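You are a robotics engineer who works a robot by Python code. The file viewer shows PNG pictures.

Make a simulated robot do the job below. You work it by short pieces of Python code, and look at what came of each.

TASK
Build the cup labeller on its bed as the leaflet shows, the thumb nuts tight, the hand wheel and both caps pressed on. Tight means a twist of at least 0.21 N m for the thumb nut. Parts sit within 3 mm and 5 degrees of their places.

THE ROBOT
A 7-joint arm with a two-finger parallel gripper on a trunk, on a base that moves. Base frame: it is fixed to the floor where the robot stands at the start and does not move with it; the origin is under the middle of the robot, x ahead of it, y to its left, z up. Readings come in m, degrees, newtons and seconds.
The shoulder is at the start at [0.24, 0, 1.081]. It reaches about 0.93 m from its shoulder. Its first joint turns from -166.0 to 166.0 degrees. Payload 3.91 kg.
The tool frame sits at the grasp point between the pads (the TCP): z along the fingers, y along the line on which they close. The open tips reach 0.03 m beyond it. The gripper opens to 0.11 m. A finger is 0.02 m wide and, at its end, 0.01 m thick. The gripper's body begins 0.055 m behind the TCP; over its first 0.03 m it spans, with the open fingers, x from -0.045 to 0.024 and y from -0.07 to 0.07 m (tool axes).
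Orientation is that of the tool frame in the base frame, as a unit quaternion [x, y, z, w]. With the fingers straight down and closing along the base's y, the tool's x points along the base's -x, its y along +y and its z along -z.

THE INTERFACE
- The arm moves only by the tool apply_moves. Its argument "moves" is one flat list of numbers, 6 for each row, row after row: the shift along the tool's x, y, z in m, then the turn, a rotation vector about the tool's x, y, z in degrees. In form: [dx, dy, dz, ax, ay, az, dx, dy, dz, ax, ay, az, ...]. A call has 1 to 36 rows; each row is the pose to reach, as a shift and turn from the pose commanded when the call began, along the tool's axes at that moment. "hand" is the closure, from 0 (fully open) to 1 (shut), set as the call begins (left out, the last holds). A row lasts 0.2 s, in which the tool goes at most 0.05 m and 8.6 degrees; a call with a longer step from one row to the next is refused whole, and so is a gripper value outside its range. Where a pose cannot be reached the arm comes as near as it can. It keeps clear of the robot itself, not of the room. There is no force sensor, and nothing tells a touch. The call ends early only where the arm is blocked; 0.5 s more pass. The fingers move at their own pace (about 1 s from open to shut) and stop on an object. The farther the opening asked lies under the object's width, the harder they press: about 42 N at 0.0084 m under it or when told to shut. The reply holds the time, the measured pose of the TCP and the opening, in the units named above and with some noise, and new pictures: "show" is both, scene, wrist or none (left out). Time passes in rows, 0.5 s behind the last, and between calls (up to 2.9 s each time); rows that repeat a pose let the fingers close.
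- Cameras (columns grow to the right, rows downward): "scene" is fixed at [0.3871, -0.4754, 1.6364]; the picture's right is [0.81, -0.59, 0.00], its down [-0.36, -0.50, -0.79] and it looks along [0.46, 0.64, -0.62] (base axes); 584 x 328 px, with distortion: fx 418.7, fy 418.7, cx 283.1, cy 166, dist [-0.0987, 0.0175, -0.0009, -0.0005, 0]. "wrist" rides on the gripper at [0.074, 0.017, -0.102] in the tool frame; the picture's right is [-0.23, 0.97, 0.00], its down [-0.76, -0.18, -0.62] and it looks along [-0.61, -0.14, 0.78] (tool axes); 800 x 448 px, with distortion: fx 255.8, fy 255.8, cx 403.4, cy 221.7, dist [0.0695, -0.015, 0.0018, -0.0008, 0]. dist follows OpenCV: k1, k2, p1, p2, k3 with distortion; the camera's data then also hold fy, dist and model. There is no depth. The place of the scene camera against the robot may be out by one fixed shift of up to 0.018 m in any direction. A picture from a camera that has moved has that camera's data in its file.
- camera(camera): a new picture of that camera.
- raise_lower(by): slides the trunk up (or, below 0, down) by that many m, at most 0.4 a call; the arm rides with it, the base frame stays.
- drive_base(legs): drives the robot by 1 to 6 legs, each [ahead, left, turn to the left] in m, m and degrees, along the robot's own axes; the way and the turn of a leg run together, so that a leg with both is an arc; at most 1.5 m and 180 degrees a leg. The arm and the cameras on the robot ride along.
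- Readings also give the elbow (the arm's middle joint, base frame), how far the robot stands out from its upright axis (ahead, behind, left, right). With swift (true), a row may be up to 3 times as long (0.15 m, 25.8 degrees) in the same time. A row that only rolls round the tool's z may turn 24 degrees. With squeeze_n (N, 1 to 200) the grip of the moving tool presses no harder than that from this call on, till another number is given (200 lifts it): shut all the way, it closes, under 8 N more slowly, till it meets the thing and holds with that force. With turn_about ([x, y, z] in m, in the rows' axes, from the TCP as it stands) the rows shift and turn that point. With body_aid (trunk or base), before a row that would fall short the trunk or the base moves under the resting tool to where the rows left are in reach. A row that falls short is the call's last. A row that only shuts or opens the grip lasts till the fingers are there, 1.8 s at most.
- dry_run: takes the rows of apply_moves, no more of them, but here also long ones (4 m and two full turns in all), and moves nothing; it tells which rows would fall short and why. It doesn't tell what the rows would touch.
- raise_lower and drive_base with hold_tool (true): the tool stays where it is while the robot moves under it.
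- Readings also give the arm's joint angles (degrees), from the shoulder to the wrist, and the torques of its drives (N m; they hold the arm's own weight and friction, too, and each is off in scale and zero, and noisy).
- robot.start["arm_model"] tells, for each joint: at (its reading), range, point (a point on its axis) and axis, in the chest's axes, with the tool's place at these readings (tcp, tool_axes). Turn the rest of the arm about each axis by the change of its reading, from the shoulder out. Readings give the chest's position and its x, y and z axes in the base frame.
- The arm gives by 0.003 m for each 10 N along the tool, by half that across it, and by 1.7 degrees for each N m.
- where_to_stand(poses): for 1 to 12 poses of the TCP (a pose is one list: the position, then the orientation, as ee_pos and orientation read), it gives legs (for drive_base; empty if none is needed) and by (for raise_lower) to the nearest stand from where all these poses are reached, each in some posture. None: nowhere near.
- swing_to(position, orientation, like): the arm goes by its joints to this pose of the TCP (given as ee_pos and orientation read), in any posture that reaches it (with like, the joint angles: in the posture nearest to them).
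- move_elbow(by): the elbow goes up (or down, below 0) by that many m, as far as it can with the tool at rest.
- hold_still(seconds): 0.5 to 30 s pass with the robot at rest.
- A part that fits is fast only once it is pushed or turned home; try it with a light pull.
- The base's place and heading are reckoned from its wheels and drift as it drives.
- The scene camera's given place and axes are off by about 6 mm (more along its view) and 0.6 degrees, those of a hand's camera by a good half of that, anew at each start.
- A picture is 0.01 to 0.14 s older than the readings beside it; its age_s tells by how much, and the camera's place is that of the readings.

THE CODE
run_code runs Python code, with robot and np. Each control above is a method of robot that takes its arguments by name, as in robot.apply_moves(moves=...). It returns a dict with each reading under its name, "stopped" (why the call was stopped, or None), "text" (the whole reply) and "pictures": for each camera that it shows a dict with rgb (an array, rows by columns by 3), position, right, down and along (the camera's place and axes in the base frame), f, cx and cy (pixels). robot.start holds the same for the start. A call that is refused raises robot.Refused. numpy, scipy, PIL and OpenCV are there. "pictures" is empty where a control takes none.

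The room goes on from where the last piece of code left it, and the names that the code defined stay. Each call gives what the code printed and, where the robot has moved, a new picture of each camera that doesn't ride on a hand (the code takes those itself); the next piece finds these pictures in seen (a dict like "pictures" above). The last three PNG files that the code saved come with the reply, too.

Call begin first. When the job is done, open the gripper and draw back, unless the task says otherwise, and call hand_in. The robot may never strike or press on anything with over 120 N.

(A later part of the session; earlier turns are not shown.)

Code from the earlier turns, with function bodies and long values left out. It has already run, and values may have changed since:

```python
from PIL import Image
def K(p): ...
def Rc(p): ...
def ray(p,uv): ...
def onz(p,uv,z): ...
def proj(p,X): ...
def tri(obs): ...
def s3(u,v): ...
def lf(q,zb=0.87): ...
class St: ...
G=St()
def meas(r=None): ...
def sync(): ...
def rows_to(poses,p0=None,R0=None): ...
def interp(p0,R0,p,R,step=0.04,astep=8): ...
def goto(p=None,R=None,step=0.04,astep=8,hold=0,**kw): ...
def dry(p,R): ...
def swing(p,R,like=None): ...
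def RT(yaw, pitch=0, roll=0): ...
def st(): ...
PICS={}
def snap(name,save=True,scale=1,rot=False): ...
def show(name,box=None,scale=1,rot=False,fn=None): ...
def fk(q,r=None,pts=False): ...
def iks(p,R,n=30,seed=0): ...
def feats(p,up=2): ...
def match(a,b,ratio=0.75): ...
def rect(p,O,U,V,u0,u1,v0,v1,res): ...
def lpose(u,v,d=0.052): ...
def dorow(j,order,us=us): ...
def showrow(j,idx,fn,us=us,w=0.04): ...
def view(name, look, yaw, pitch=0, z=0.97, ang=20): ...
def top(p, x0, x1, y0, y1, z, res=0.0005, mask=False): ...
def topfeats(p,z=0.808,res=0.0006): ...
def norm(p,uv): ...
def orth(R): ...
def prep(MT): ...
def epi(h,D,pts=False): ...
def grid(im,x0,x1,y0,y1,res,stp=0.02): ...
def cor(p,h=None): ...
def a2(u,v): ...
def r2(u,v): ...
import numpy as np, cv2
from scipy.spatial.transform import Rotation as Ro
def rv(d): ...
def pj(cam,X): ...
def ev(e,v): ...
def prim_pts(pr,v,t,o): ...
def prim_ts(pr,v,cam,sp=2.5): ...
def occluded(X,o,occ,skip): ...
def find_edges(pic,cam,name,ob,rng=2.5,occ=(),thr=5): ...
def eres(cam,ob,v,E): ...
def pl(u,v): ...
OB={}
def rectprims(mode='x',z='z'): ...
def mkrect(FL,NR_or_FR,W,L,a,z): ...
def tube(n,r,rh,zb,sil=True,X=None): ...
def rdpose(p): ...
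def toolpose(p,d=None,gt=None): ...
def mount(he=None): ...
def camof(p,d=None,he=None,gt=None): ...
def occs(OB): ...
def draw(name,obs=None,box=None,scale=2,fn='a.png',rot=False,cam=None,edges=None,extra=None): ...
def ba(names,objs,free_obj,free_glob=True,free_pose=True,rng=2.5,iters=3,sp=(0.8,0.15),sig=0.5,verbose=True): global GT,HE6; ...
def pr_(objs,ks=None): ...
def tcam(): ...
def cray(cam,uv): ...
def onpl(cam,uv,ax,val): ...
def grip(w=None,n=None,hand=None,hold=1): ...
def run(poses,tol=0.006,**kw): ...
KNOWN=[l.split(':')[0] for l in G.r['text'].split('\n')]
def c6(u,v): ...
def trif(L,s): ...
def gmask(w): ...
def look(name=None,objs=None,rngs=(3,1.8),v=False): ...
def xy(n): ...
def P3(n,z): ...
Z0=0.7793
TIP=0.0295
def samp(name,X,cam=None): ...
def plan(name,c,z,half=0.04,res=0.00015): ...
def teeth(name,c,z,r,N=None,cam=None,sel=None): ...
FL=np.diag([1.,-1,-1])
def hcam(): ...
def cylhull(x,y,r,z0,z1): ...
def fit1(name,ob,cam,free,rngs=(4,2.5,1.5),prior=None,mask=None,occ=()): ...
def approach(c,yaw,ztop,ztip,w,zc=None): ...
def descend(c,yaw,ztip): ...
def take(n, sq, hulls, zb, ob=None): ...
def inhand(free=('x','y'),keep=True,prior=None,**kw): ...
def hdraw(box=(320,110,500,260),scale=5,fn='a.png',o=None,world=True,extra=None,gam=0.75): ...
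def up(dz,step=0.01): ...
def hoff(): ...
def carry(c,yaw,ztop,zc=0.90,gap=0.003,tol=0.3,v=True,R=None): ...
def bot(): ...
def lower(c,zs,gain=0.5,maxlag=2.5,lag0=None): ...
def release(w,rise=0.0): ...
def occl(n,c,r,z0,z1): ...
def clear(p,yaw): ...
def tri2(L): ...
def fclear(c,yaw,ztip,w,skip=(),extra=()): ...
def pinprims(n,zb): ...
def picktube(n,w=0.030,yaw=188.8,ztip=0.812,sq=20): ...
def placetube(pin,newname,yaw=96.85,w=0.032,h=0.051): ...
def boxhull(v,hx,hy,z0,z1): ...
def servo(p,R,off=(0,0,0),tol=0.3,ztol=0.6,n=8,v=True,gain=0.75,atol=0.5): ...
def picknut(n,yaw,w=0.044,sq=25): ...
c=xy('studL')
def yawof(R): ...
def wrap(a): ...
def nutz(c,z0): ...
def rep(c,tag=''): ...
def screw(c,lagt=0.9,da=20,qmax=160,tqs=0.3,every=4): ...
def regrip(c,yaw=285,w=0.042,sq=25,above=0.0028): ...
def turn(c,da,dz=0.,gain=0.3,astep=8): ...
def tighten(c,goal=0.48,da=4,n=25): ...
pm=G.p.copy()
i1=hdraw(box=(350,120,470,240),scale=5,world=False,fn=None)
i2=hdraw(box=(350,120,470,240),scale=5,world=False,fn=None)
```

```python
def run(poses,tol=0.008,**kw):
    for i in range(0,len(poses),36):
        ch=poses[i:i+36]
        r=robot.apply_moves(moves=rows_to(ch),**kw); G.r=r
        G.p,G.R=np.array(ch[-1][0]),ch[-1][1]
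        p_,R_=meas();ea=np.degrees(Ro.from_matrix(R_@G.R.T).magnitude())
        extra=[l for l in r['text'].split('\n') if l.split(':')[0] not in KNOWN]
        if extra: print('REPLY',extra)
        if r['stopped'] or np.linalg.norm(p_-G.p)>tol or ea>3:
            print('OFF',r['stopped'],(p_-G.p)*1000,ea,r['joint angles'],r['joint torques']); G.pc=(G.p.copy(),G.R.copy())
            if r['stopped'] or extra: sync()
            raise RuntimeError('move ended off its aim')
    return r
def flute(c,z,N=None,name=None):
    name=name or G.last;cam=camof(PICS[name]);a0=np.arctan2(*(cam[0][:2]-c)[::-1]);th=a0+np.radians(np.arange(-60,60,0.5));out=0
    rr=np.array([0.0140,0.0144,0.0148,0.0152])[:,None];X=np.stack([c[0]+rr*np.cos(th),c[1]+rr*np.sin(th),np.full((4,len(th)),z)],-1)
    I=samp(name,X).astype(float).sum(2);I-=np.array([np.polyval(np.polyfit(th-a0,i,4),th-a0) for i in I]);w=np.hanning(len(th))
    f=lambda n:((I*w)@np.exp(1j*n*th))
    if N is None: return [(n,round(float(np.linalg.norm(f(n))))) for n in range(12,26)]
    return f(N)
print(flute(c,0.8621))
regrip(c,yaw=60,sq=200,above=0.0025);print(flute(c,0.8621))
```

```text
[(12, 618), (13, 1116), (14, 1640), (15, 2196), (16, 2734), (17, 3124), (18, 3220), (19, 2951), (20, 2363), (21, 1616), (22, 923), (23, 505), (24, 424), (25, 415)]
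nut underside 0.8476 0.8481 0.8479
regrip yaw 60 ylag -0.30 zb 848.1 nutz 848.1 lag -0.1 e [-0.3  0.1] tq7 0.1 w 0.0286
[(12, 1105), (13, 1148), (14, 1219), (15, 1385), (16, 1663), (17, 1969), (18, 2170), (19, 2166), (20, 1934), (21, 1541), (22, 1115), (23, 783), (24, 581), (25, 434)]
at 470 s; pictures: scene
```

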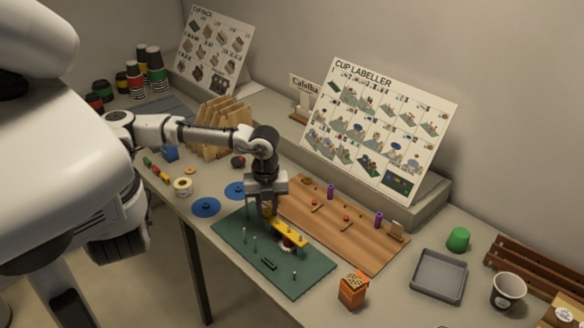

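```python
def tighten(c,goal=0.48,da=3,n=25):
    f0=flute(c,bot()[2]+0.0141,18);tot=0
    for i in range(n):
        if G.r['joint angles'][6]+da>165: return False
        turn(c,da,gain=0);t=G.r['joint torques'][6];f1=flute(c,bot()[2]+0.0141,18);d=np.degrees(np.angle((f1*f0.conj()).sum()))/18;f0=f1;tot+=d
        print(G.line,'nut turned',round(d,1),round(tot,1),G.r['joint torques'][4:6])
        if t>=goal: return True
    return False
tighten(c,n=14)
```

```text
yaw 57 ylag 0.34 zb 847.9 nutz 848.0 lag -0.3 e [-0.   0.2] tq7 0.26 w 0.0286 nut turned -2.3 -2.3 [0.16, -0.25]
 yaw 54 ylag 0.28 zb 847.9 nutz 848.0 lag -0.3 e [-0.1  0.1] tq7 0.26 w 0.0286 nut turned -3.0 -5.3 [0.18, -0.21]
 yaw 51 ylag 0.32 zb 847.9 nutz 847.9 lag -0.3 e [-0.5 -0.2] tq7 0.26 w 0.0288 nut turned -2.0 -7.3 [0.56, -0.24]
 yaw 48 ylag -0.00 zb 847.9 nutz 847.9 lag -0.3 e [-0.8 -0.6] tq7 0.23 w 0.0284 nut turned 0.5 -6.7 [0.11, -0.2]
 yaw 45 ylag 0.04 zb 847.8 nutz 847.8 lag -0.4 e [-0.6 -0.5] tq7 0.18 w 0.0282 nut turned -0.4 -7.2 [0.15, -0.19]
 yaw 42 ylag 0.22 zb 847.7 nutz 847.9 lag -0.5 e [-0.7 -0.5] tq7 0.27 w 0.0282 nut turned -0.9 -8.1 [0.19, -0.17]
 yaw 39 ylag 0.30 zb 847.7 nutz 848.0 lag -0.5 e [-0.7 -0.5] tq7 0.29 w 0.0282 nut turned -1.8 -9.9 [-0.5, -0.62]
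 yaw 36 ylag 0.08 zb 847.6 nutz 847.9 lag -0.6 e [-0.6 -0.4] tq7 0.3 w 0.0281 nut turned -3.4 -13.3 [-0.61, -0.71]
 yaw 33 ylag 0.12 zb 847.6 nutz 847.9 lag -0.6 e [-0.6 -0.3] tq7 0.26 w 0.0281 nut turned -2.7 -16.0 [-0.76, -0.68]
 yaw 30 ylag 0.43 zb 847.6 nutz 847.9 lag -0.6 e [-0.6 -0.3] tq7 0.31 w 0.0281 nut turned -2.8 -18.8 [-0.52, -0.33]
 yaw 27 ylag 0.12 zb 847.6 nutz 848.0 lag -0.6 e [-0.7 -0.2] tq7 0.32 w 0.0281 nut turned -3.3 -22.2 [-0.12, -0.86]
 yaw 24 ylag 0.39 zb 847.6 nutz 848.0 lag -0.6 e [-0.7 -0.2] tq7 0.33 w 0.0281 nut turned -2.5 -24.7 [-0.67, -1.02]
 yaw 21 ylag 0.07 zb 847.6 nutz 847.9 lag -0.6 e [-0.6 -0.2] tq7 0.32 w 0.0281 nut turned -2.9 -27.6 [-0.21, -0.99]
 yaw 18 ylag 0.33 zb 847.6 nutz 848.0 lag -0.6 e [-0.6 -0.2] tq7 0.34 w 0.0281 nut turned -2.5 -30.1 [-0.28, -1.46]
at 478 s; pictures: scene
```

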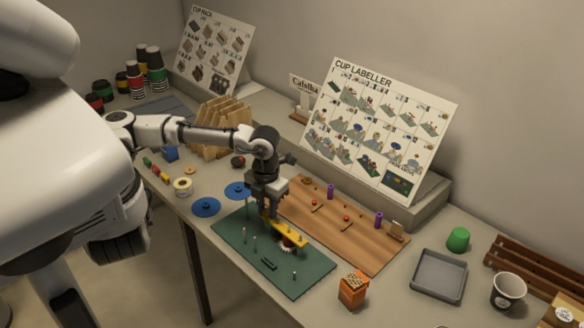

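```python
def turn(c,da,dz=0.,gain=0.3,astep=8):
    # turn about the stud's axis as seen from the hand; let the aim yield to side loads
    off=G.tR.T@(np.r_[c,bot()[2]]-G.tp);Rn=rv([0,0,-da])@G.R
    tq=G.r['joint torques'];load=np.hypot(tq[4]-0.06,tq[5]+0.18);e=(meas()[0]-G.p)[:2]
    rel=np.clip(0.3*(G.tp-G.p-G.free)[:2],-.0005,.0005) if load>0.5 else np.zeros(2)
    goto(G.p+np.r_[rel,dz]+(G.R-Rn)@off,Rn,astep=astep,hold=1);rep(c)
G.free=np.array([PICS[k]['rd'][0]*0+toolpose(PICS[k])[0]-PICS[k]['cmd'][0] for k in [f'v{G.n-15}']])[0];print(G.free*1000,(G.tp-G.p)*1000)
tighten(c,n=16,goal=0.47,da=4)
```

```text
[-0.8156 -2.2387 -0.1821] [-0.4493 -1.9741 -0.6217]
 yaw 14 ylag 0.22 zb 847.6 nutz 848.0 lag -0.6 e [-0.7 -0.1] tq7 0.35 w 0.0281 nut turned -4.2 -4.2 [-0.21, -1.08]
 yaw 10 ylag 0.50 zb 847.6 nutz 847.9 lag -0.6 e [-0.7 -0.1] tq7 0.37 w 0.0281 nut turned -3.4 -7.7 [-0.13, -0.98]
 yaw 6 ylag 0.38 zb 847.6 nutz 848.0 lag -0.7 e [-0.7 -0.1] tq7 0.37 w 0.0281 nut turned -4.0 -11.6 [-0.05, -0.94]
 yaw 2 ylag 0.52 zb 847.5 nutz 848.1 lag -0.7 e [-0.6  0. ] tq7 0.35 w 0.0281 nut turned -4.1 -15.7 [-0.2, -1.05]
 yaw 358 ylag 0.59 zb 847.5 nutz 848.1 lag -0.7 e [-0.6 -0. ] tq7 0.4 w 0.0281 nut turned -3.3 -19.0 [-0.19, -1.06]
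 yaw 354 ylag 0.42 zb 847.5 nutz 848.1 lag -0.7 e [-0.6  0. ] tq7 0.45 w 0.0281 nut turned -4.0 -23.0 [-0.03, -0.92]
 yaw 350 ylag 0.63 zb 847.5 nutz 848.0 lag -0.7 e [-0.7  0. ] tq7 0.42 w 0.0282 nut turned -3.0 -26.0 [-0.2, -1.02]
 yaw 346 ylag 0.54 zb 847.5 nutz 848.0 lag -0.7 e [-0.5  0.1] tq7 0.47 w 0.0282 nut turned -4.3 -30.3 [0.51, -0.95]
at 482 s; pictures: scene
```

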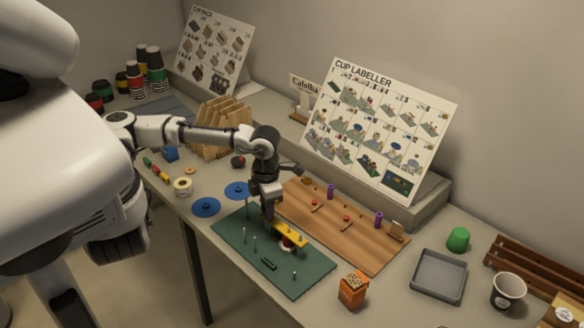

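```python
tighten(c,n=2,goal=0.6,da=4)
def finishnut(c,n):
    z=bot()[2]+0.0141;f0=flute(c,z,18);release(0.044);G.r=robot.hold_still(seconds=1.5);look();f1=flute(c,z,18)
    print('turn on release',np.degrees(np.angle((f1*f0.conj()).sum()))/18,'idle',G.r['joint torques'][6]);z=nutz(c,z)[0];print('nut top',z)
    OB[n]=dict(v=dict(x=c[0],y=c[1],z=z,r=0.0148,rh=0.0045),prims=[('circ','r','z','x')],fix=[],occ=lambda v:(v['x'],v['y'],v['r'],v['z']-0.014,v['z']))
    goto(G.p+[0,0,0.06],step=0.02)
finishnut(c,'nutB');OB['studL']['prims']=[]
def spin(yaw):
    # roll to this yaw (between -45 and 290) the way the wrist allows
    q7=G.r['joint angles'][6];y0=yawof(G.R);y0=y0+360*round(((122-q7)-y0)/360);Rs=G.R.copy();n=max(1,int(np.ceil(abs(yaw-y0)/20)))
    run([(G.p,Rs@rv([0,0,-(yaw-y0)*(i+1)/n])) for i in range(n)])
spin(150);st()
```

```text
yaw 342 ylag 0.78 zb 847.5 nutz 848.0 lag -0.7 e [-0.6  0.1] tq7 0.46 w 0.0282 nut turned -3.2 -3.2 [0.26, -1.01]
 yaw 338 ylag 0.52 zb 847.4 nutz 848.0 lag -0.8 e [-0.6  0.1] tq7 0.45 w 0.0282 nut turned -3.9 -7.0 [0.32, -1.13]
turn on release -0.33078266508135085 idle 0.06
nut top 0.861978756698642
t 488.4 pos [0.8221 0.2253 0.9393] err [-2.0579 -1.7734 -1.1247] aerr [ 0.72 -0.34 -0.27] w 0.0441 
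 q [-69.0, 99.1, 89.1, 124.7, -97.5, -86.3, -18.1] tq [1.33, 15.66, -9.9, -0.54, 0.06, -0.3, 0.12] elbow [0.56, 0.4646, 1.1679]
at 488 s; pictures: scene
```

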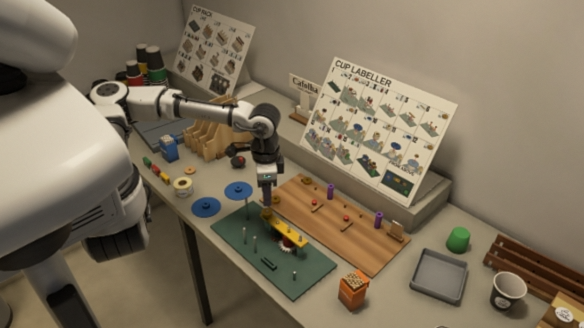

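```python
G.r=robot.hold_still(seconds=0.5);sync();goto(R=RT(150,0))
picknut('nutA',200)
c=xy('studR');zt=OB['studR']['v']['z']
carry(c,285,zt);inhand(keep=False);G.free=G.tp-G.p
ok=lower(c,[zt+0.001,zt-0.002,zt-0.005,0.857,0.855,0.8535,0.852],maxlag=2,gain=0.3);rep(c,'set');hdraw(box=(350,120,470,240),scale=4);
```

```text
clear (75.5, 'cap1') 111
 servo 1 [-0.17 -0.22 -0.39] [ 0.12 -0.   -0.17] (373, 0.18, array([0.06, 0.09, 0.08]))
 servo 7 [ 0.75  0.06 -0.13] [ 0.1   0.03 -0.21] (381, 0.2, array([0.05, 0.08, 0.07]))
closed w 0.0284 tool moved [-0.03  0.1  -0.03] expected in hand [ -0.73   0.17 -17.97]
 inhand x=-0.97 y=0.07 (53, 0.21, array([0.1 , 0.14]))
 inhand x=-0.98 y=0.09 (53, 0.3, array([0.11, 0.15]))
 inhand x=-1.37 y=0.13 z=-18.64 tx=-5.35 ty=6.73 (53, 0.26, array([ 0.97,  0.24,  1.59, 24.67, 22.  ]))
 servo 3 [0.23 0.17 0.99] [-0.04  0.09  0.02] (279, 0.22, array([0.14, 0.14, 0.15]))
 inhand x=-0.95 y=0.27 (52, 0.34, array([0.13, 0.19]))
  z 865.9 lag 0.07 rlag 1.46 e [-0.23 -0.74] (278, 0.21) 0.0284 [15.52, -9.95, -0.47]
  z 862.9 lag 0.79 rlag 1.16 e [0.07 0.01] (266, 0.19) 0.0284 [15.69, -9.99, -0.33]
  z 859.9 lag 0.66 rlag 1.26 e [0.14 0.01] (261, 0.22) 0.0284 [15.9, -9.79, -0.38]
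  z 857.0 lag 0.29 rlag 1.25 e [0.29 0.26] (254, 0.2) 0.0284 [15.96, -10.04, -0.21]
  z 855.0 lag 0.56 rlag 1.15 e [0.09 0.24] (254, 0.21) 0.0284 [15.68, -9.86, -0.2]
  z 853.5 lag 0.12 rlag 0.75 e [-0.06 -0.11] (252, 0.17) 0.0284 [15.99, -10.34, 0.22]
  z 852.0 lag 1.60 rlag 2.15 e [-0.06 -0.1 ] (253, 0.17) 0.0284 [15.28, -9.19, -0.01]
set yaw 285 ylag 0.03 zb 853.6 nutz 853.8 lag 2.4 e [-0.1 -0.1] tq7 0.11 w 0.0284
at 510 s; pictures: scene, a.png
```

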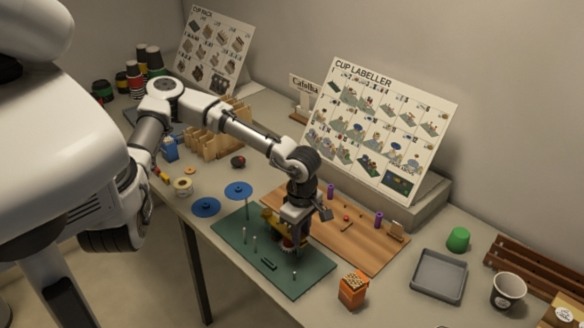

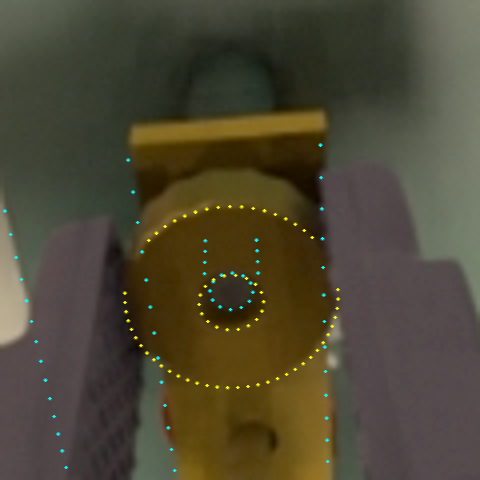

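```python
print(G.free*1000,G.r['joint angles'])
_rg=regrip
def regrip(c,yaw=280,w=0.042,sq=25,above=0.0028):
    zb=bot()[2];h=G.held;goto(G.p+[0,0,max(0,G.tp[2]-G.p[2]-G.free[2])],hold=1)
    if G.r['width']<w-0.003: grip(w,hold=1)
    look();z1=nutz(c,zb+0.0141)[0]-0.0141
    q7=G.r['joint angles'][6];y0=yawof(G.R);y0=y0+360*round(((122-q7)-y0)/360)
    p=np.r_[G.p[:2]+(c-G.tp[:2]),G.p[2]];Rs=G.R.copy()
    n=max(1,int(np.ceil(abs(yaw-y0)/8)));ps=[(p,rv([0,0,(yaw-y0)*(i+1)/n])@Rs) for i in range(n)];run(ps+ps[-1:])
    servo(np.r_[c,z1+above+TIP],RT(yaw,0),tol=0.45,ztol=0.8,n=5,v=False);z2=nutz(c,z1+0.0141)[0]-0.0141;zb=(z1+z2)/2;G.free=G.tp-G.p
    H=G.tR@FL;d=H.T@(np.r_[c,zb]-G.tp);v=h['ob']['v'];hh=v['z']-h['zb'];v.update(x=d[0],y=0,z=d[2]+hh,zb=d[2]);h['zb']=d[2]
    grip(hand=1,n=sq,hold=2);G.r=robot.hold_still(seconds=0.5);rep(c,'regrip')
    return zb
hit=screw(c,da=24,lagt=G.free[2]*1000+1.4,tqs=0.16,every=6)
for k in range(3):
    if hit: break
    regrip(c);hit=screw(c,da=24,lagt=G.free[2]*1000+0.6,tqs=0.16,every=6)
```

```text
[ 1.3254 -0.6409  0.7836] [-48.8, 98.4, 100.1, 123.7, -91.3, -77.0, -171.8]
 yaw 141 ylag -0.06 zb 853.3 nutz 852.8 lag 2.4 e [-0.3  0.2] tq7 0.1 w 0.0283
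 yaw 357 ylag 0.01 zb 852.4 nutz 852.0 lag 2.2 e [0.2 0.2] tq7 0.09 w 0.0283
 yaw 333 ylag -0.03 zb 852.5 nutz 852.4 lag 2.4 e [ 0.3 -0. ] tq7 0.11 w 0.0283
regrip yaw 280 ylag 0.09 zb 852.7 nutz 852.7 lag 0.2 e [-0.1  0.1] tq7 0.05 w 0.0285
 yaw 136 ylag 0.22 zb 852.3 nutz 851.6 lag 1.0 e [-0.3 -0.2] tq7 0.11 w 0.0284
 yaw 352 ylag -0.13 zb 851.6 nutz 851.1 lag 0.8 e [0.2 0.2] tq7 0.14 w 0.0284
 yaw 328 ylag 0.28 zb 851.6 nutz 851.5 lag 0.8 e [0.3 0.1] tq7 0.12 w 0.0284
regrip yaw 280 ylag -0.09 zb 851.7 nutz 851.8 lag 1.6 e [-0.  -0.1] tq7 0.09 w 0.0294
 yaw 136 ylag 0.36 zb 851.2 nutz 850.5 lag 2.1 e [-0.4  0.1] tq7 0.14 w 0.0287
 yaw 352 ylag 0.35 zb 850.4 nutz 849.8 lag 2.1 e [0.1 0.1] tq7 0.11 w 0.0287
 yaw 328 ylag 0.35 zb 850.2 nutz 850.0 lag 2.0 e [0.4 0. ] tq7 0.12 w 0.0287
regrip yaw 280 ylag 0.10 zb 850.7 nutz 850.6 lag 1.6 e [-0.  -0.1] tq7 0.07 w 0.0287
 yaw 136 ylag 0.15 zb 850.3 nutz 849.6 lag 2.2 e [-0.4  0. ] tq7 0.1 w 0.0287
 yaw 352 ylag 0.27 zb 849.4 nutz 849.1 lag 2.0 e [0.5 0.2] tq7 0.1 w 0.0287
 yaw 328 ylag 0.17 zb 849.3 nutz 849.3 lag 1.9 e [0.6 0. ] tq7 0.1 w 0.0287
at 598 s; pictures: scene
```

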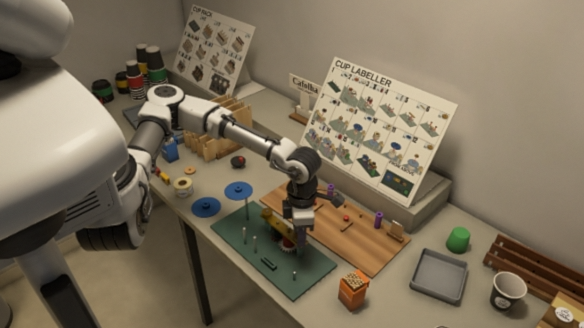

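```python
for k in range(2):
    regrip(c,sq=200);hit=screw(c,da=16,lagt=G.free[2]*1000+0.3,tqs=0.16,every=5)
    if hit: break
print(G.r['joint angles'][6])
```

```text
regrip yaw 280 ylag -0.08 zb 849.4 nutz 849.6 lag 0.9 e [0.1 0. ] tq7 0.06 w 0.0284
 yaw 200 ylag 0.14 zb 849.0 nutz 848.6 lag 1.2 e [-0.1  0.1] tq7 0.01 w 0.0284
 yaw 120 ylag 0.26 zb 848.9 nutz 848.4 lag 1.3 e [-0.6  0.2] tq7 0.14 w 0.0284
 yaw 56 ylag 0.54 zb 848.7 nutz 848.3 lag 1.5 e [-0.2  0.5] tq7 0.27 w 0.0284
TWIST
57.2
at 621 s; pictures: scene
```

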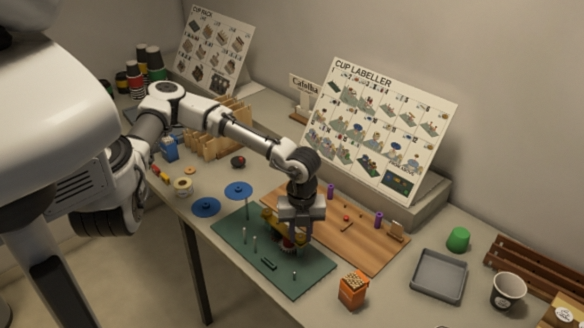

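```python
ok=tighten(c,n=20,goal=0.47,da=5);print(ok,G.r['joint angles'][6])
```

```text
yaw 51 ylag 0.66 zb 848.7 nutz 848.2 lag 1.5 e [-0.2  0.5] tq7 0.25 w 0.0284 nut turned -5.4 -5.4 [0.18, -0.03]
 yaw 46 ylag 0.47 zb 848.6 nutz 848.2 lag 1.4 e [-0.1  0.5] tq7 0.26 w 0.0284 nut turned -5.5 -10.8 [0.22, -0.1]
 yaw 41 ylag 0.76 zb 848.6 nutz 848.0 lag 1.4 e [-0.   0.4] tq7 0.28 w 0.0284 nut turned -3.7 -14.5 [0.2, -0.05]
 yaw 36 ylag 0.87 zb 848.5 nutz 848.0 lag 1.3 e [-0.   0.5] tq7 0.29 w 0.0284 nut turned -5.1 -19.6 [0.08, -0.12]
 yaw 31 ylag 0.72 zb 848.4 nutz 848.2 lag 1.2 e [0.5 0.5] tq7 0.3 w 0.0283 nut turned -5.0 -24.6 [0.16, -0.09]
 yaw 26 ylag 0.68 zb 848.4 nutz 848.2 lag 1.2 e [0.5 0.5] tq7 0.28 w 0.0283 nut turned -5.1 -29.7 [0.14, -0.07]
 yaw 21 ylag 0.70 zb 848.3 nutz 848.1 lag 1.1 e [0.4 0.4] tq7 0.31 w 0.0283 nut turned -4.6 -34.3 [-0.22, -0.67]
 yaw 16 ylag 0.64 zb 848.3 nutz 848.0 lag 1.1 e [0.2 0.3] tq7 0.33 w 0.0283 nut turned -3.3 -37.6 [-0.32, -0.71]
 yaw 11 ylag 0.72 zb 848.3 nutz 848.0 lag 1.1 e [0.3 0.4] tq7 0.36 w 0.0283 nut turned -5.5 -43.1 [0.24, -0.45]
 yaw 6 ylag 0.86 zb 848.1 nutz 847.8 lag 1.0 e [0.2 0.4] tq7 0.35 w 0.0283 nut turned -4.8 -47.9 [0.0, -0.73]
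 yaw 1 ylag 0.84 zb 848.1 nutz 847.9 lag 0.9 e [0.2 0.4] tq7 0.35 w 0.0283 nut turned -4.9 -52.8 [0.18, -0.27]
 yaw 356 ylag 0.76 zb 848.3 nutz 848.0 lag 1.1 e [0.2 0.2] tq7 0.4 w 0.0283 nut turned -4.7 -57.5 [0.14, -0.34]
 yaw 351 ylag 0.80 zb 848.3 nutz 848.1 lag 1.1 e [0.3 0.2] tq7 0.43 w 0.0283 nut turned -4.6 -62.1 [0.22, -0.38]
 yaw 346 ylag 0.91 zb 848.4 nutz 847.9 lag 1.2 e [0.1 0.1] tq7 0.43 w 0.0283 nut turned -4.1 -66.2 [0.12, -0.45]
 yaw 341 ylag 0.66 zb 848.4 nutz 848.3 lag 1.2 e [0.3 0.1] tq7 0.4 w 0.0283 nut turned -6.1 -72.3 [0.31, -0.25]
 yaw 336 ylag 0.74 zb 848.3 nutz 848.3 lag 1.2 e [0.3 0. ] tq7 0.41 w 0.0283 nut turned -4.1 -76.4 [0.76, -0.36]
 yaw 331 ylag 0.88 zb 848.4 nutz 848.5 lag 1.2 e [ 0.5 -0. ] tq7 0.4 w 0.0284 nut turned -6.0 -82.4 [0.78, -0.42]
 yaw 326 ylag 0.98 zb 848.3 nutz 848.4 lag 1.1 e [0.6 0.1] tq7 0.45 w 0.0284 nut turned -5.1 -87.5 [0.68, -0.87]
 yaw 321 ylag 0.71 zb 848.4 nutz 848.4 lag 1.2 e [0.4 0. ] tq7 0.45 w 0.0284 nut turned -3.7 -91.2 [0.75, -0.77]
 yaw 316 ylag 1.12 zb 848.5 nutz 848.7 lag 1.3 e [ 0.4 -0. ] tq7 0.47 w 0.0284 nut turned -4.6 -95.8 [0.7, -0.77]
True 155.7
at 632 s; pictures: scene
```

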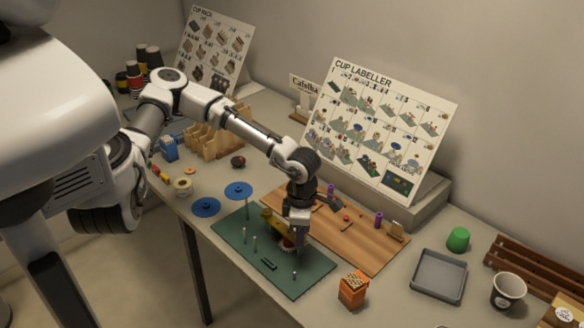

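```python
finishnut(c,'nutA');OB['studR']['prims']=[];spin(150)
HW=[]
def vw(name,lookat,yaw,pitch=0,z=0.95,ang=20):
    R=RT(yaw,pitch); d=R@np.array([-np.sin(np.radians(ang)),-0.1,np.cos(np.radians(ang))]); co=R@np.array([0.074,0.017,-0.103])
    cam=np.array(lookat)-d*(lookat[2]-z-co[2])/d[2];goto(cam-co,R,hold=1);look(name);print(name,G.p,PICS[name]['q'],PICS[name]['d'].round(1));return name
goto([0.85,0.3,0.96],RT(188,0))
for yaw,la,pt in((188,(0.88,0.47,0.8),0),(240,(0.90,0.49,0.8),0),(278,(0.86,0.50,0.8),0)):
    HW.append(vw(f'H{len(HW)}',la,yaw,pt,z=0.95,ang=30))
show('H0',box=(300,0,800,300),scale=2,rot=True,fn='a.png');show('H2',box=(150,0,650,300),scale=2,rot=True,fn='b.png')
```

```text
turn on release 0.6512406611617885 idle 0.09
nut top 0.8622973371479657
H0 [0.8069 0.4721 0.95  ] (510, 0.17, array([0.15, 0.16, 0.13])) [-1.  -0.7 -0.3  0.   0.   0. ]
H1 [0.8534 0.4337 0.95  ] (496, 0.15, array([0.17, 0.16, 0.09])) [-1.2 -0.8 -1.2 -0.  -0.   0.1]
H2 [0.8579 0.4269 0.95  ] (317, 0.17, array([0.22, 0.21, 0.15])) [ 0.5  0.4  0.4 -0.  -0.  -0.1]
at 645 s; pictures: scene, a.png, b.png
```

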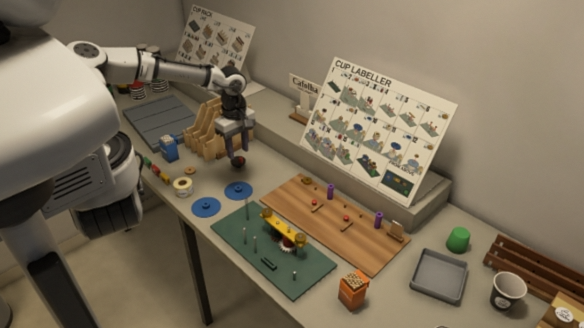

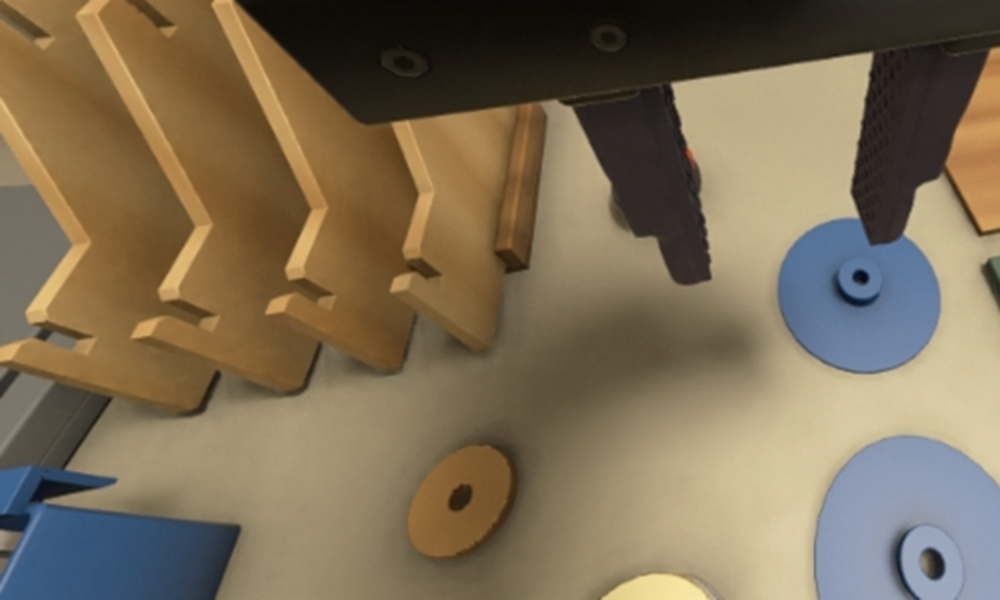

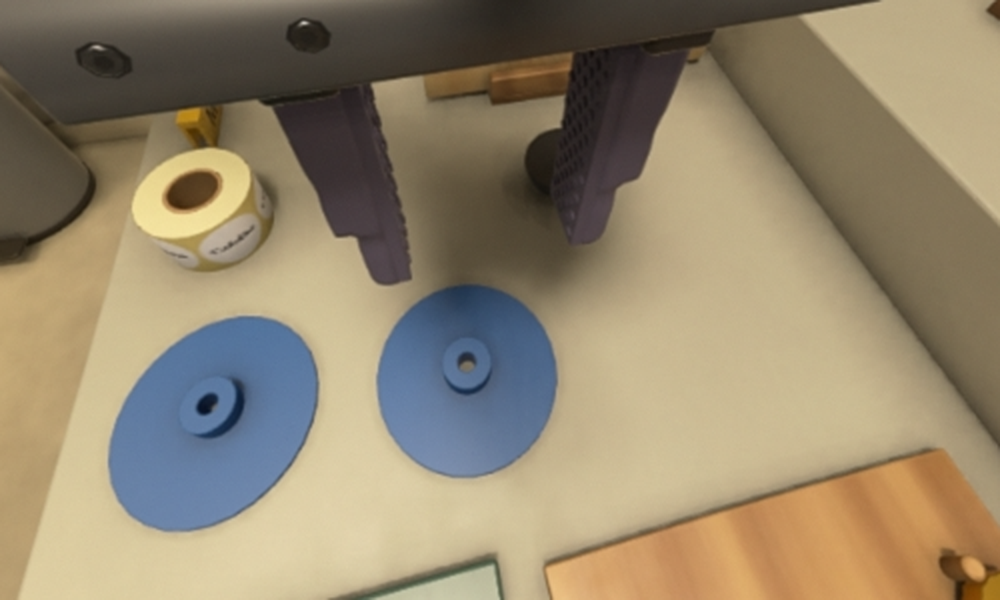

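```python
cam=camof(PICS['H0'])
for uv in((487,350),(527,268),(543,108)): print(onpl(cam,(800-uv[0]/2-.5,300-uv[1]/2-.5),2,Z0))
cam=camof(PICS['H2'])
for uv in((428,100),(493,104),(700,62)): print(onpl(cam,(650-uv[0]/2-.5,300-uv[1]/2-.5),2,Z0))
grip(0.11,n=200)
for yaw,la,pt,z in((278,(0.915,0.525,0.8),0,0.93),(225,(0.915,0.525,0.8),0,0.93),(188,(0.915,0.50,0.8),0,0.93)):
    HW.append(vw(f'H{len(HW)}',la,yaw,pt,z=z,ang=33))
ims=[]
for n in('H3','H4','H5','S0'):
    u=pj(camof(PICS[n]),np.array([[0.912,0.53,0.8]]))[0];ims.append(np.array(Image.fromarray(PICS[n]['rgb']).crop((int(u[0])-45,int(u[1])-45,int(u[0])+45,int(u[1])+45)).resize((450,450),Image.BICUBIC)));print(n,int(u[0])-45,int(u[1])-45)
Image.fromarray((255*(np.hstack(ims)/255.)**0.6).astype('u1')).save('a.png')
```

```text
[0.8341 0.6216 0.7793]
[0.8785 0.613  0.7793]
[1.0054 0.6308 0.7793]
[0.8311 0.6212 0.7793]
[0.8787 0.6133 0.7793]
[1.044  0.6446 0.7793]
H3 [0.9151 0.4469 0.93  ] (289, 0.15, array([0.21, 0.23, 0.27])) [-1.1  0.3 -0.3 -0.   0.  -0.1]
H4 [0.8527 0.478  0.93  ] (351, 0.16, array([0.15, 0.16, 0.14])) [-0.5  0.6 -0.1 -0.  -0.   0.1]
H5 [0.8369 0.4999 0.93  ] (304, 0.13, array([0.16, 0.2 , 0.17])) [-0.3  0.2  0.9 -0.  -0.   0.1]
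H3 370 159
H4 373 154
H5 396 150
S0 11 156
at 651 s; pictures: scene, a.png
```

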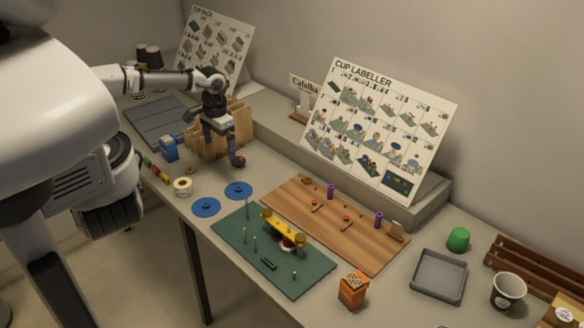

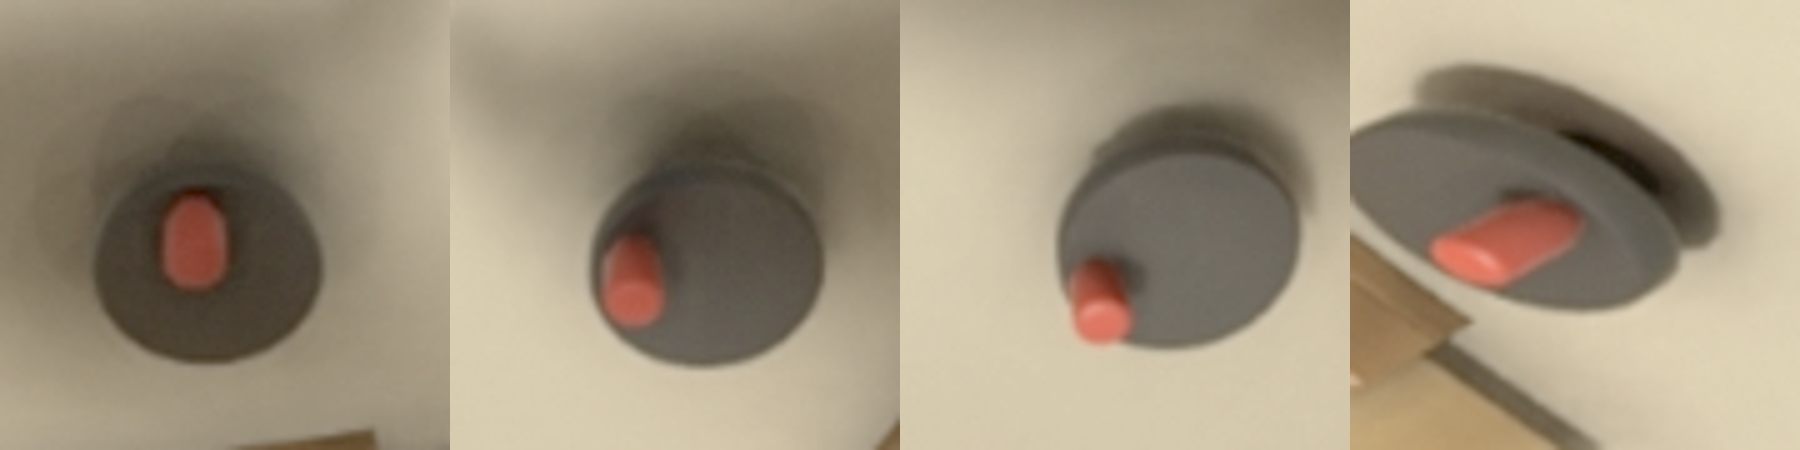

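```python
kn=tri2([('H3',(370+196/5,159+262/5)),('H4',(373+(636-450)/5,154+302/5)),('H5',(396+(1103-900)/5,150+322/5))])
OB['wheel']=dict(v=dict(x=0.920,y=0.541,z=0.801,r=0.025),prims=[('circ','r','z','far')],fix=[],occ=lambda v:(v['x'],v['y'],v['r'],0.78,v['z']))
OB['knob']=dict(v=dict(x=kn[0],y=kn[1],z=kn[2],r=0.0055),prims=[('circ','r','z','far')]+[('sil','r',0.805,'r',lambda v:v['z']-0.002,s) for s in(1,-1)],fix=[],occ=lambda v:(v['x'],v['y'],v['r'],0.80,v['z']))
LN_=['H0','H1','H2','H3','H4','H5','S18','S19','S20','S17']
sub={k:OB[k] for k in('tray','bed','wheel','knob','washer','roll','disc1','disc2','nutC','pu1','tall')}
for rng in(6,4,3,2,1.5): ba(LN_,sub,['wheel','knob','washer','roll','disc1','disc2'],free_glob=False,rng=rng,iters=2,sp=(0.8,0.08),verbose=rng==1.5)
pr_(OB,['wheel','knob','washer','roll','disc1','disc2'])
ims=[]
for n in('H3','H4','H5','S0'):
    u=pj(camof(PICS[n]),np.array([[0.92,0.54,0.8]]))[0].astype(int);ims.append(draw(n,{k:OB[k] for k in('wheel','knob')},(u[0]-40,u[1]-40,u[0]+40,u[1]+40),5,None))
Image.fromarray((255*(np.hstack(ims)/255.)**0.6).astype('u1')).save('a.png')
```

```text
[919.  522.8 823.1] [0.69, 0.32, 0.38]
n 3975 med 0.128
wheel x=917.6±0.27 y=540.0±0.34 z=803.7±0.55 r=25.3±0.19
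knob x=919.3±0.32 y=521.9±0.36 z=822.9±0.65 r=6.1±0.16
washer x=770.7±0.13 y=609.6±0.42 z=788.1±0.54 r=18.8±0.07 rh=4.4±0.09
roll x=708.6±0.15 y=523.3±0.24 z=819.3±0.36 r=28.8±0.06 rh=12.5±0.05
disc1 x=849.6±0.11 y=427.9±0.11 zh=793.8±0.38 z=781.9±0.37 r=45.0±0.08 rb=11.6±0.08 rh=4.6±0.09
disc2 x=731.8±0.10 y=421.0±0.13 zh=793.8±0.33 z=781.8±0.37 r=45.1±0.09 rb=11.5±0.07 rh=4.6±0.08
at 651 s; pictures: a.png
```

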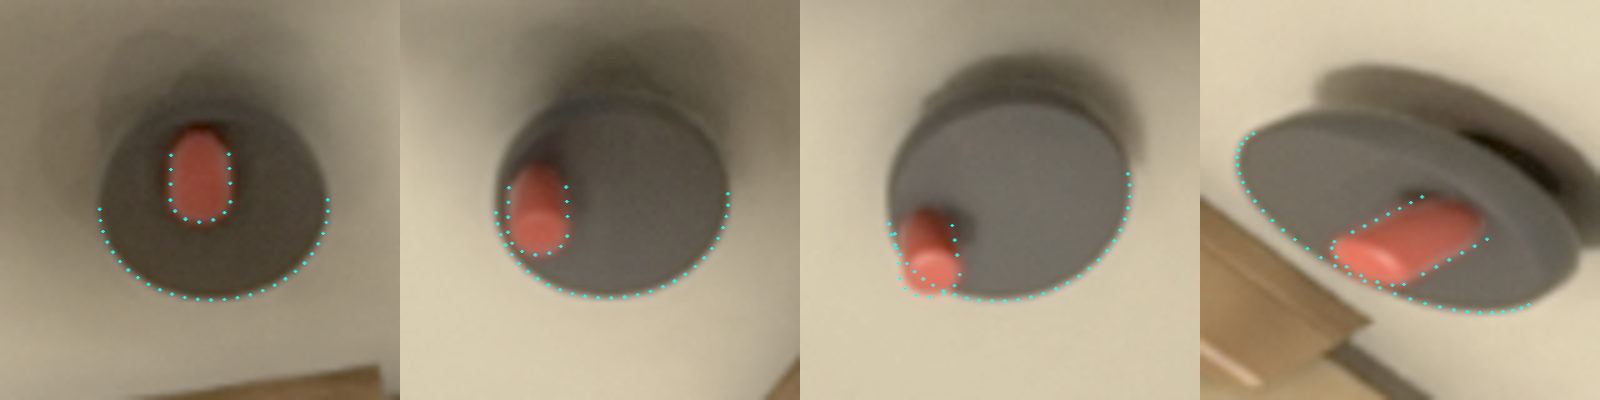

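```python
grip(0.066,n=200)
c=xy('wheel');yk=np.degrees(np.arctan2(*(xy('knob')-c)[::-1]))%360;print(yk)
goto([0.88,0.49,0.93],RT(230,0));approach(c,yk,0.815,None,0.066);descend(c,yk,0.7885);st()
KN=OB.pop('knob')
take('wheel',200,[(0.027,0.79,0.806),(0.012,Z0,0.79)],Z0)
G.held['hull'].append(cylhull(0.018,0,0.008,0.805+G.held['dz'],0.825+G.held['dz']))
inhand(keep=False);i1=hdraw(box=(330,120,490,260),scale=4,fn=None,gam=0.6);up(0.03);look();inhand(keep=False);i2=hdraw(box=(330,120,490,260),scale=4,fn=None,gam=0.6)
Image.fromarray(np.hstack([i1,i2])).save('a.png')
```

```text
275.3760342189847
 servo 1 [ 0.27  0.06 -0.6 ] [ 0.03  0.2  -0.05] (179, 0.21, array([0.11, 0.15, 0.19]))
 servo 7 [-0.36  0.53 -0.58] [ 0.02  0.15 -0.05] (109, 0.32, array([0.09, 0.18, 0.22]))
t 661.0 pos [0.9183 0.5402 0.8183] err [ 0.3393 -0.2129 -0.946 ] aerr [-0.1  -0.28 -0.  ] w 0.0664 
 q [-62.8, 90.4, 115.7, 64.5, -102.0, -66.9, -87.3] tq [1.32, 22.87, -8.94, -1.81, 0.05, -0.25, 0.04] elbow [0.5947, 0.458, 1.1573]
closed w 0.0493 tool moved [ 0.61 -0.27 -0.05] expected in hand [ -0.57  -0.34 -14.9 ]
 inhand x=-0.84 y=0.18 (33, 0.1, array([0.15, 0.2 ]))
 inhand x=-0.76 y=0.15 (29, 0.18, array([0.19, 0.2 ]))
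at 664 s; pictures: scene, a.png
```

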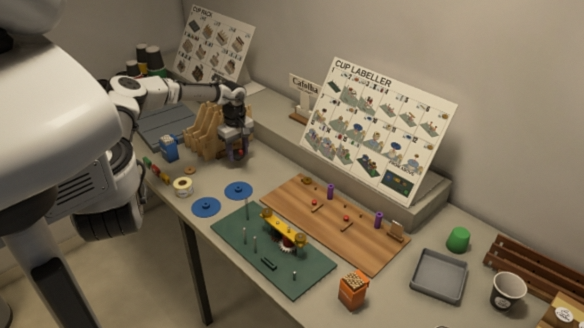

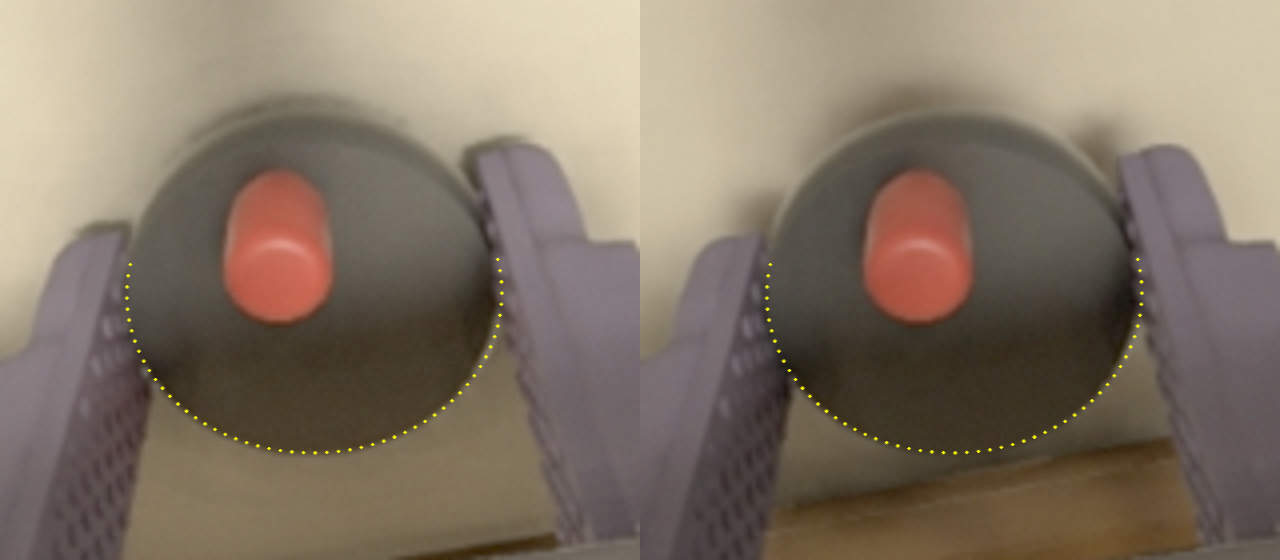

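```python
G.held['ob']['v'].update(x=-0.0007,y=0.0001)
nm=[k for k in PICS if k.startswith('v') and 'mask' in PICS[k] and np.linalg.norm(PICS[k]['cmd'][0][:2]-xy('studR'))<0.005 and int(k[1:])>G.n-110][::5];print(len(nm))
v=OB['drum']['v'];SH={'shaft':dict(v=dict(x=v['x'],y=v['y'],z=v['zs'],r=0.0039,rt=0.0027),prims=[('circ','rt','z','all')]+[('sil','r',0.850,'r',lambda v:v['z']-0.003,s) for s in(1,-1)],fix=[])}
for rng in(2.5,1.5,1.5): ba(nm,SH,['shaft'],free_glob=False,free_pose=False,rng=rng,iters=2,verbose=False)
pr_(SH);print(xy('pinW'))
c=np.array([SH['shaft']['v']['x'],SH['shaft']['v']['y']]);zt=SH['shaft']['v']['z'];CSH=c.copy()
OB['drum']['v'].update(x=c[0],y=c[1],zs=zt)
goto([0.88,0.46,0.94],RT(276.9,0))
carry(c,276.9,zt);inhand(keep=False);st();hdraw(box=(300,80,520,280),scale=3.5,gam=0.6);
```

```text
19
shaft x=833.1±0.07 y=140.8±0.06 z=865.0±0.13 r=3.6±0.08 rt=3.1±0.05
[0.8331 0.1407]
 servo 2 [-0.25 -0.01  0.8 ] [-0.05  0.11 -0.06] (311, 0.18, array([0.09, 0.11, 0.13]))
 inhand x=-0.74 y=0.09 (33, 0.09, array([0.14, 0.19]))
t 670.2 pos [0.8327 0.1399 0.9062] err [ 0.6705 -0.7833  0.5688] aerr [-0.2   0.04  0.11] w 0.0493 
 q [-52.7, 106.0, 107.1, 124.7, -93.9, -67.0, -158.5] tq [1.08, 16.42, -9.5, -0.31, 0.07, -0.19, 0.04] elbow [0.6431, 0.4144, 1.2452]
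at 670 s; pictures: scene, a.png
```

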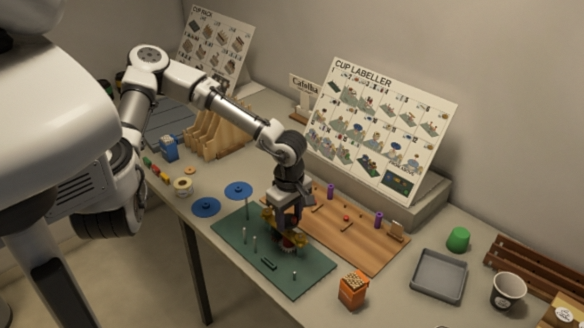

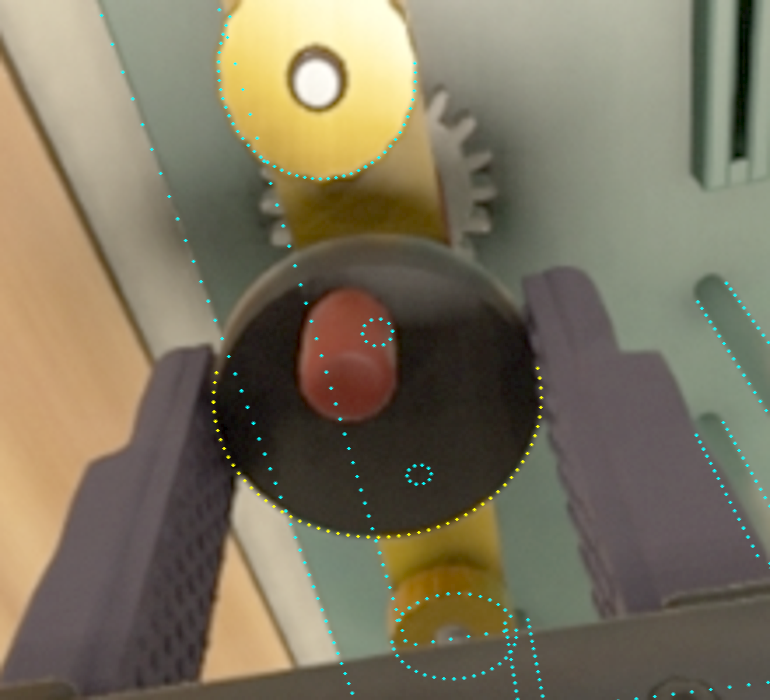

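```python
G.free=G.tp-G.p;G.tq0=np.array(G.r['joint torques'])
ok=lower(c,[zt+0.001,zt-0.001,zt-0.003,zt-0.005,zt-0.007,zt-0.009,zt-0.011,zt-0.013,zt-0.015],maxlag=2.2,gain=0.3);inhand(keep=False);print(bot())
```

```text
z 866.0 lag 0.15 rlag 0.47 e [-0.07 -0.09] (309, 0.17) 0.0493 [15.66, -9.37, -0.8]
  z 864.0 lag 0.32 rlag 0.77 e [-0.18 -0.11] (308, 0.17) 0.0493 [15.76, -9.28, -0.56]
  z 862.0 lag 0.17 rlag 0.97 e [-0.64 -0.63] (308, 0.17) 0.0493 [15.95, -9.36, -0.89]
  z 860.0 lag 0.76 rlag 2.97 e [-0.57 -0.7 ] (305, 0.19) 0.0493 [15.62, -9.23, -0.67]
  z 858.0 lag 0.32 rlag 1.47 e [-0.04  0.16] (299, 0.16) 0.0493 [15.79, -9.28, -0.51]
  z 856.0 lag 0.32 rlag 0.97 e [-0.1   0.24] (298, 0.16) 0.0493 [15.83, -9.38, -0.44]
  z 854.0 lag 0.67 rlag 1.07 e [-0.06  0.23] (292, 0.14) 0.0493 [15.49, -9.19, -0.46]
  z 852.0 lag 0.42 rlag 1.07 e [-0.12  0.18] (286, 0.16) 0.0493 [15.75, -9.28, -0.44]
  z 850.0 lag 0.72 rlag 1.97 e [-0.1  0.2] (282, 0.12) 0.0493 [15.63, -9.35, -0.41]
 inhand x=-0.75 y=0.10 (33, 0.09, array([0.14, 0.19]))
[0.8332 0.1406 0.8507]
at 675 s; pictures: scene
```

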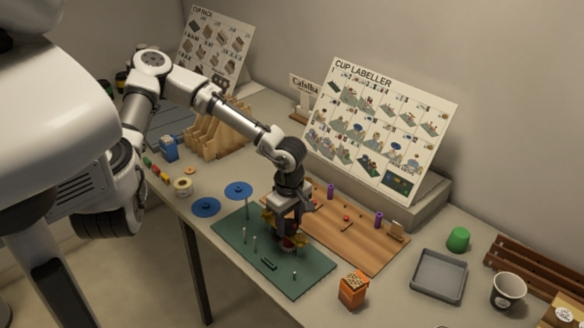

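```python
def jac():
    q=np.array(G.r['joint angles'],float);p,R=fk(q);J=np.zeros((6,7))
    for i in range(7):
        d=q.copy();d[i]+=0.1;a,b=fk(d);J[:3,i]=(a-p)/np.radians(0.1);J[3:,i]=Ro.from_matrix(b@R.T).as_rotvec()/np.radians(0.1)
    return J
def force():
    dt=np.array(G.r['joint torques'])-G.tq0;w=1/np.array([.3,.4,.3,.3,.1,.1,.05]);J=jac()[:3].T
    return np.linalg.lstsq(J*w[:,None],dt*w,rcond=None)[0]
def press(c,n,dz=0.001,fmax=35):
    for i in range(n):
        goto(G.p+[0,0,-dz],hold=1);look();b=bot();F_=force();lag=(G.tp[2]-G.p[2]-G.free[2])*1000
        o=dict(G.held['ob'],v=dict(G.held['ob']['v']));fit1(G.last,o,hcam(),('z',));sl=(o['v']['z']-G.held['ob']['v']['z'])*1000
        print(f' zb {b[2]*1000:.2f} slip {sl:.2f} lag {lag:.2f} F',F_.round(1),'e',((c-b[:2])*1000).round(1))
        if abs(F_[2])>fmax or lag>fmax*0.33: return True
G.tq0=np.array(G.r['joint torques']);G.free=G.tp-G.p
press(c,12,fmax=25)
```

```text
zb 850.57 slip 0.07 lag 0.88 F [-0.7 -0.6 -1.4] e [-0.1 -0.1]
 zb 850.54 slip 0.06 lag 1.86 F [ 0.4 -0.4 -6.7] e [-0.1 -0.1]
 zb 850.54 slip 0.05 lag 2.86 F [ 1.   1.1 -5.2] e [-0.2 -0.3]
 zb 850.51 slip 0.05 lag 3.83 F [-0.1 -0.1 -8.8] e [-0.1 -0.2]
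 zb 850.51 slip 0.07 lag 4.82 F [  0.5  -0.8 -12.5] e [-0.1 -0.1]
OFF None [ 2.1822 -1.4661  7.8738] 0.24996585270293156 [-52.0, 104.3, 109.1, 124.1, -91.4, -66.4, -159.1] [1.66, 12.51, -4.78, 0.11, 0.09, 0.16, 0.08]
Traceback (most recent call last):
  File "code75", line 17, in <module>
    press(c,12,fmax=25)
    ~~~~~^^^^^^^^^^^^^^
  File "code75", line 12, in press
    goto(G.p+[0,0,-dz],hold=1);look();b=bot();F_=force();lag=(G.tp[2]-G.p[2]-G.free[2])*1000
    ~~~~^^^^^^^^^^^^^^^^^^^^^^
  File "code4", line 42, in goto
    return run(ps,**kw)
  File "code61", line 13, in run
    raise RuntimeError('move ended off its aim')
RuntimeError: move ended off its aim
at 678 s; pictures: scene
```

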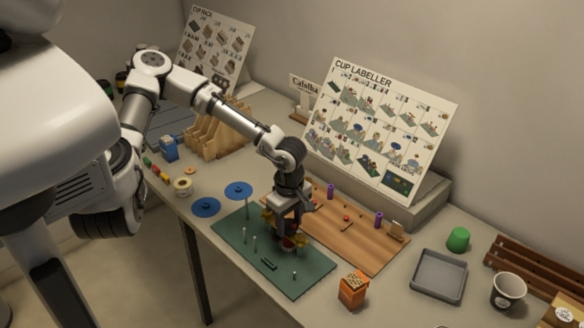

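```python
def press(c,n,dz=0.001,fmax=35):
    for i in range(n):
        goto(G.p+[0,0,-dz],hold=1,tol=0.03);look();b=bot();F_=force();lag=(G.tp[2]-G.p[2]-G.free[2])*1000
        o=dict(G.held['ob'],v=dict(G.held['ob']['v']));fit1(G.last,o,hcam(),('z',));sl=(o['v']['z']-G.held['ob']['v']['z'])*1000
        print(f' zb {b[2]*1000:.2f} slip {sl:.2f} lag {lag:.2f} F',F_.round(1),'e',((c-b[:2])*1000).round(1))
        if abs(F_[2])>fmax or lag>fmax*0.37 or abs(sl)>3: return True
press(c,10,fmax=35);hdraw(box=(300,80,520,280),scale=3,gam=0.6);
```

```text
zb 850.51 slip 0.07 lag 6.82 F [  0.2  -1.1 -16. ] e [-0.1 -0.1]
 zb 850.49 slip 0.08 lag 7.80 F [  0.4  -1.2 -18.2] e [-0.1 -0.1]
 zb 850.48 slip 0.10 lag 8.79 F [  3.   -1.4 -23.4] e [-0.3 -0.1]
 zb 850.49 slip 0.08 lag 9.80 F [  3.7  -1.5 -23.9] e [-0.3 -0.1]
 zb 850.49 slip 0.10 lag 10.80 F [  2.2  -0.7 -25.5] e [-0.3 -0.1]
 zb 850.46 slip 0.08 lag 11.77 F [  1.3  -1.6 -27.8] e [-0.2  0. ]
 zb 850.46 slip 0.08 lag 12.77 F [  1.2  -2.2 -30.6] e [-0.2  0.1]
 zb 850.40 slip 0.15 lag 13.71 F [  1.6  -2.4 -32.9] e [-0.2  0.1]
at 682 s; pictures: scene, a.png
```

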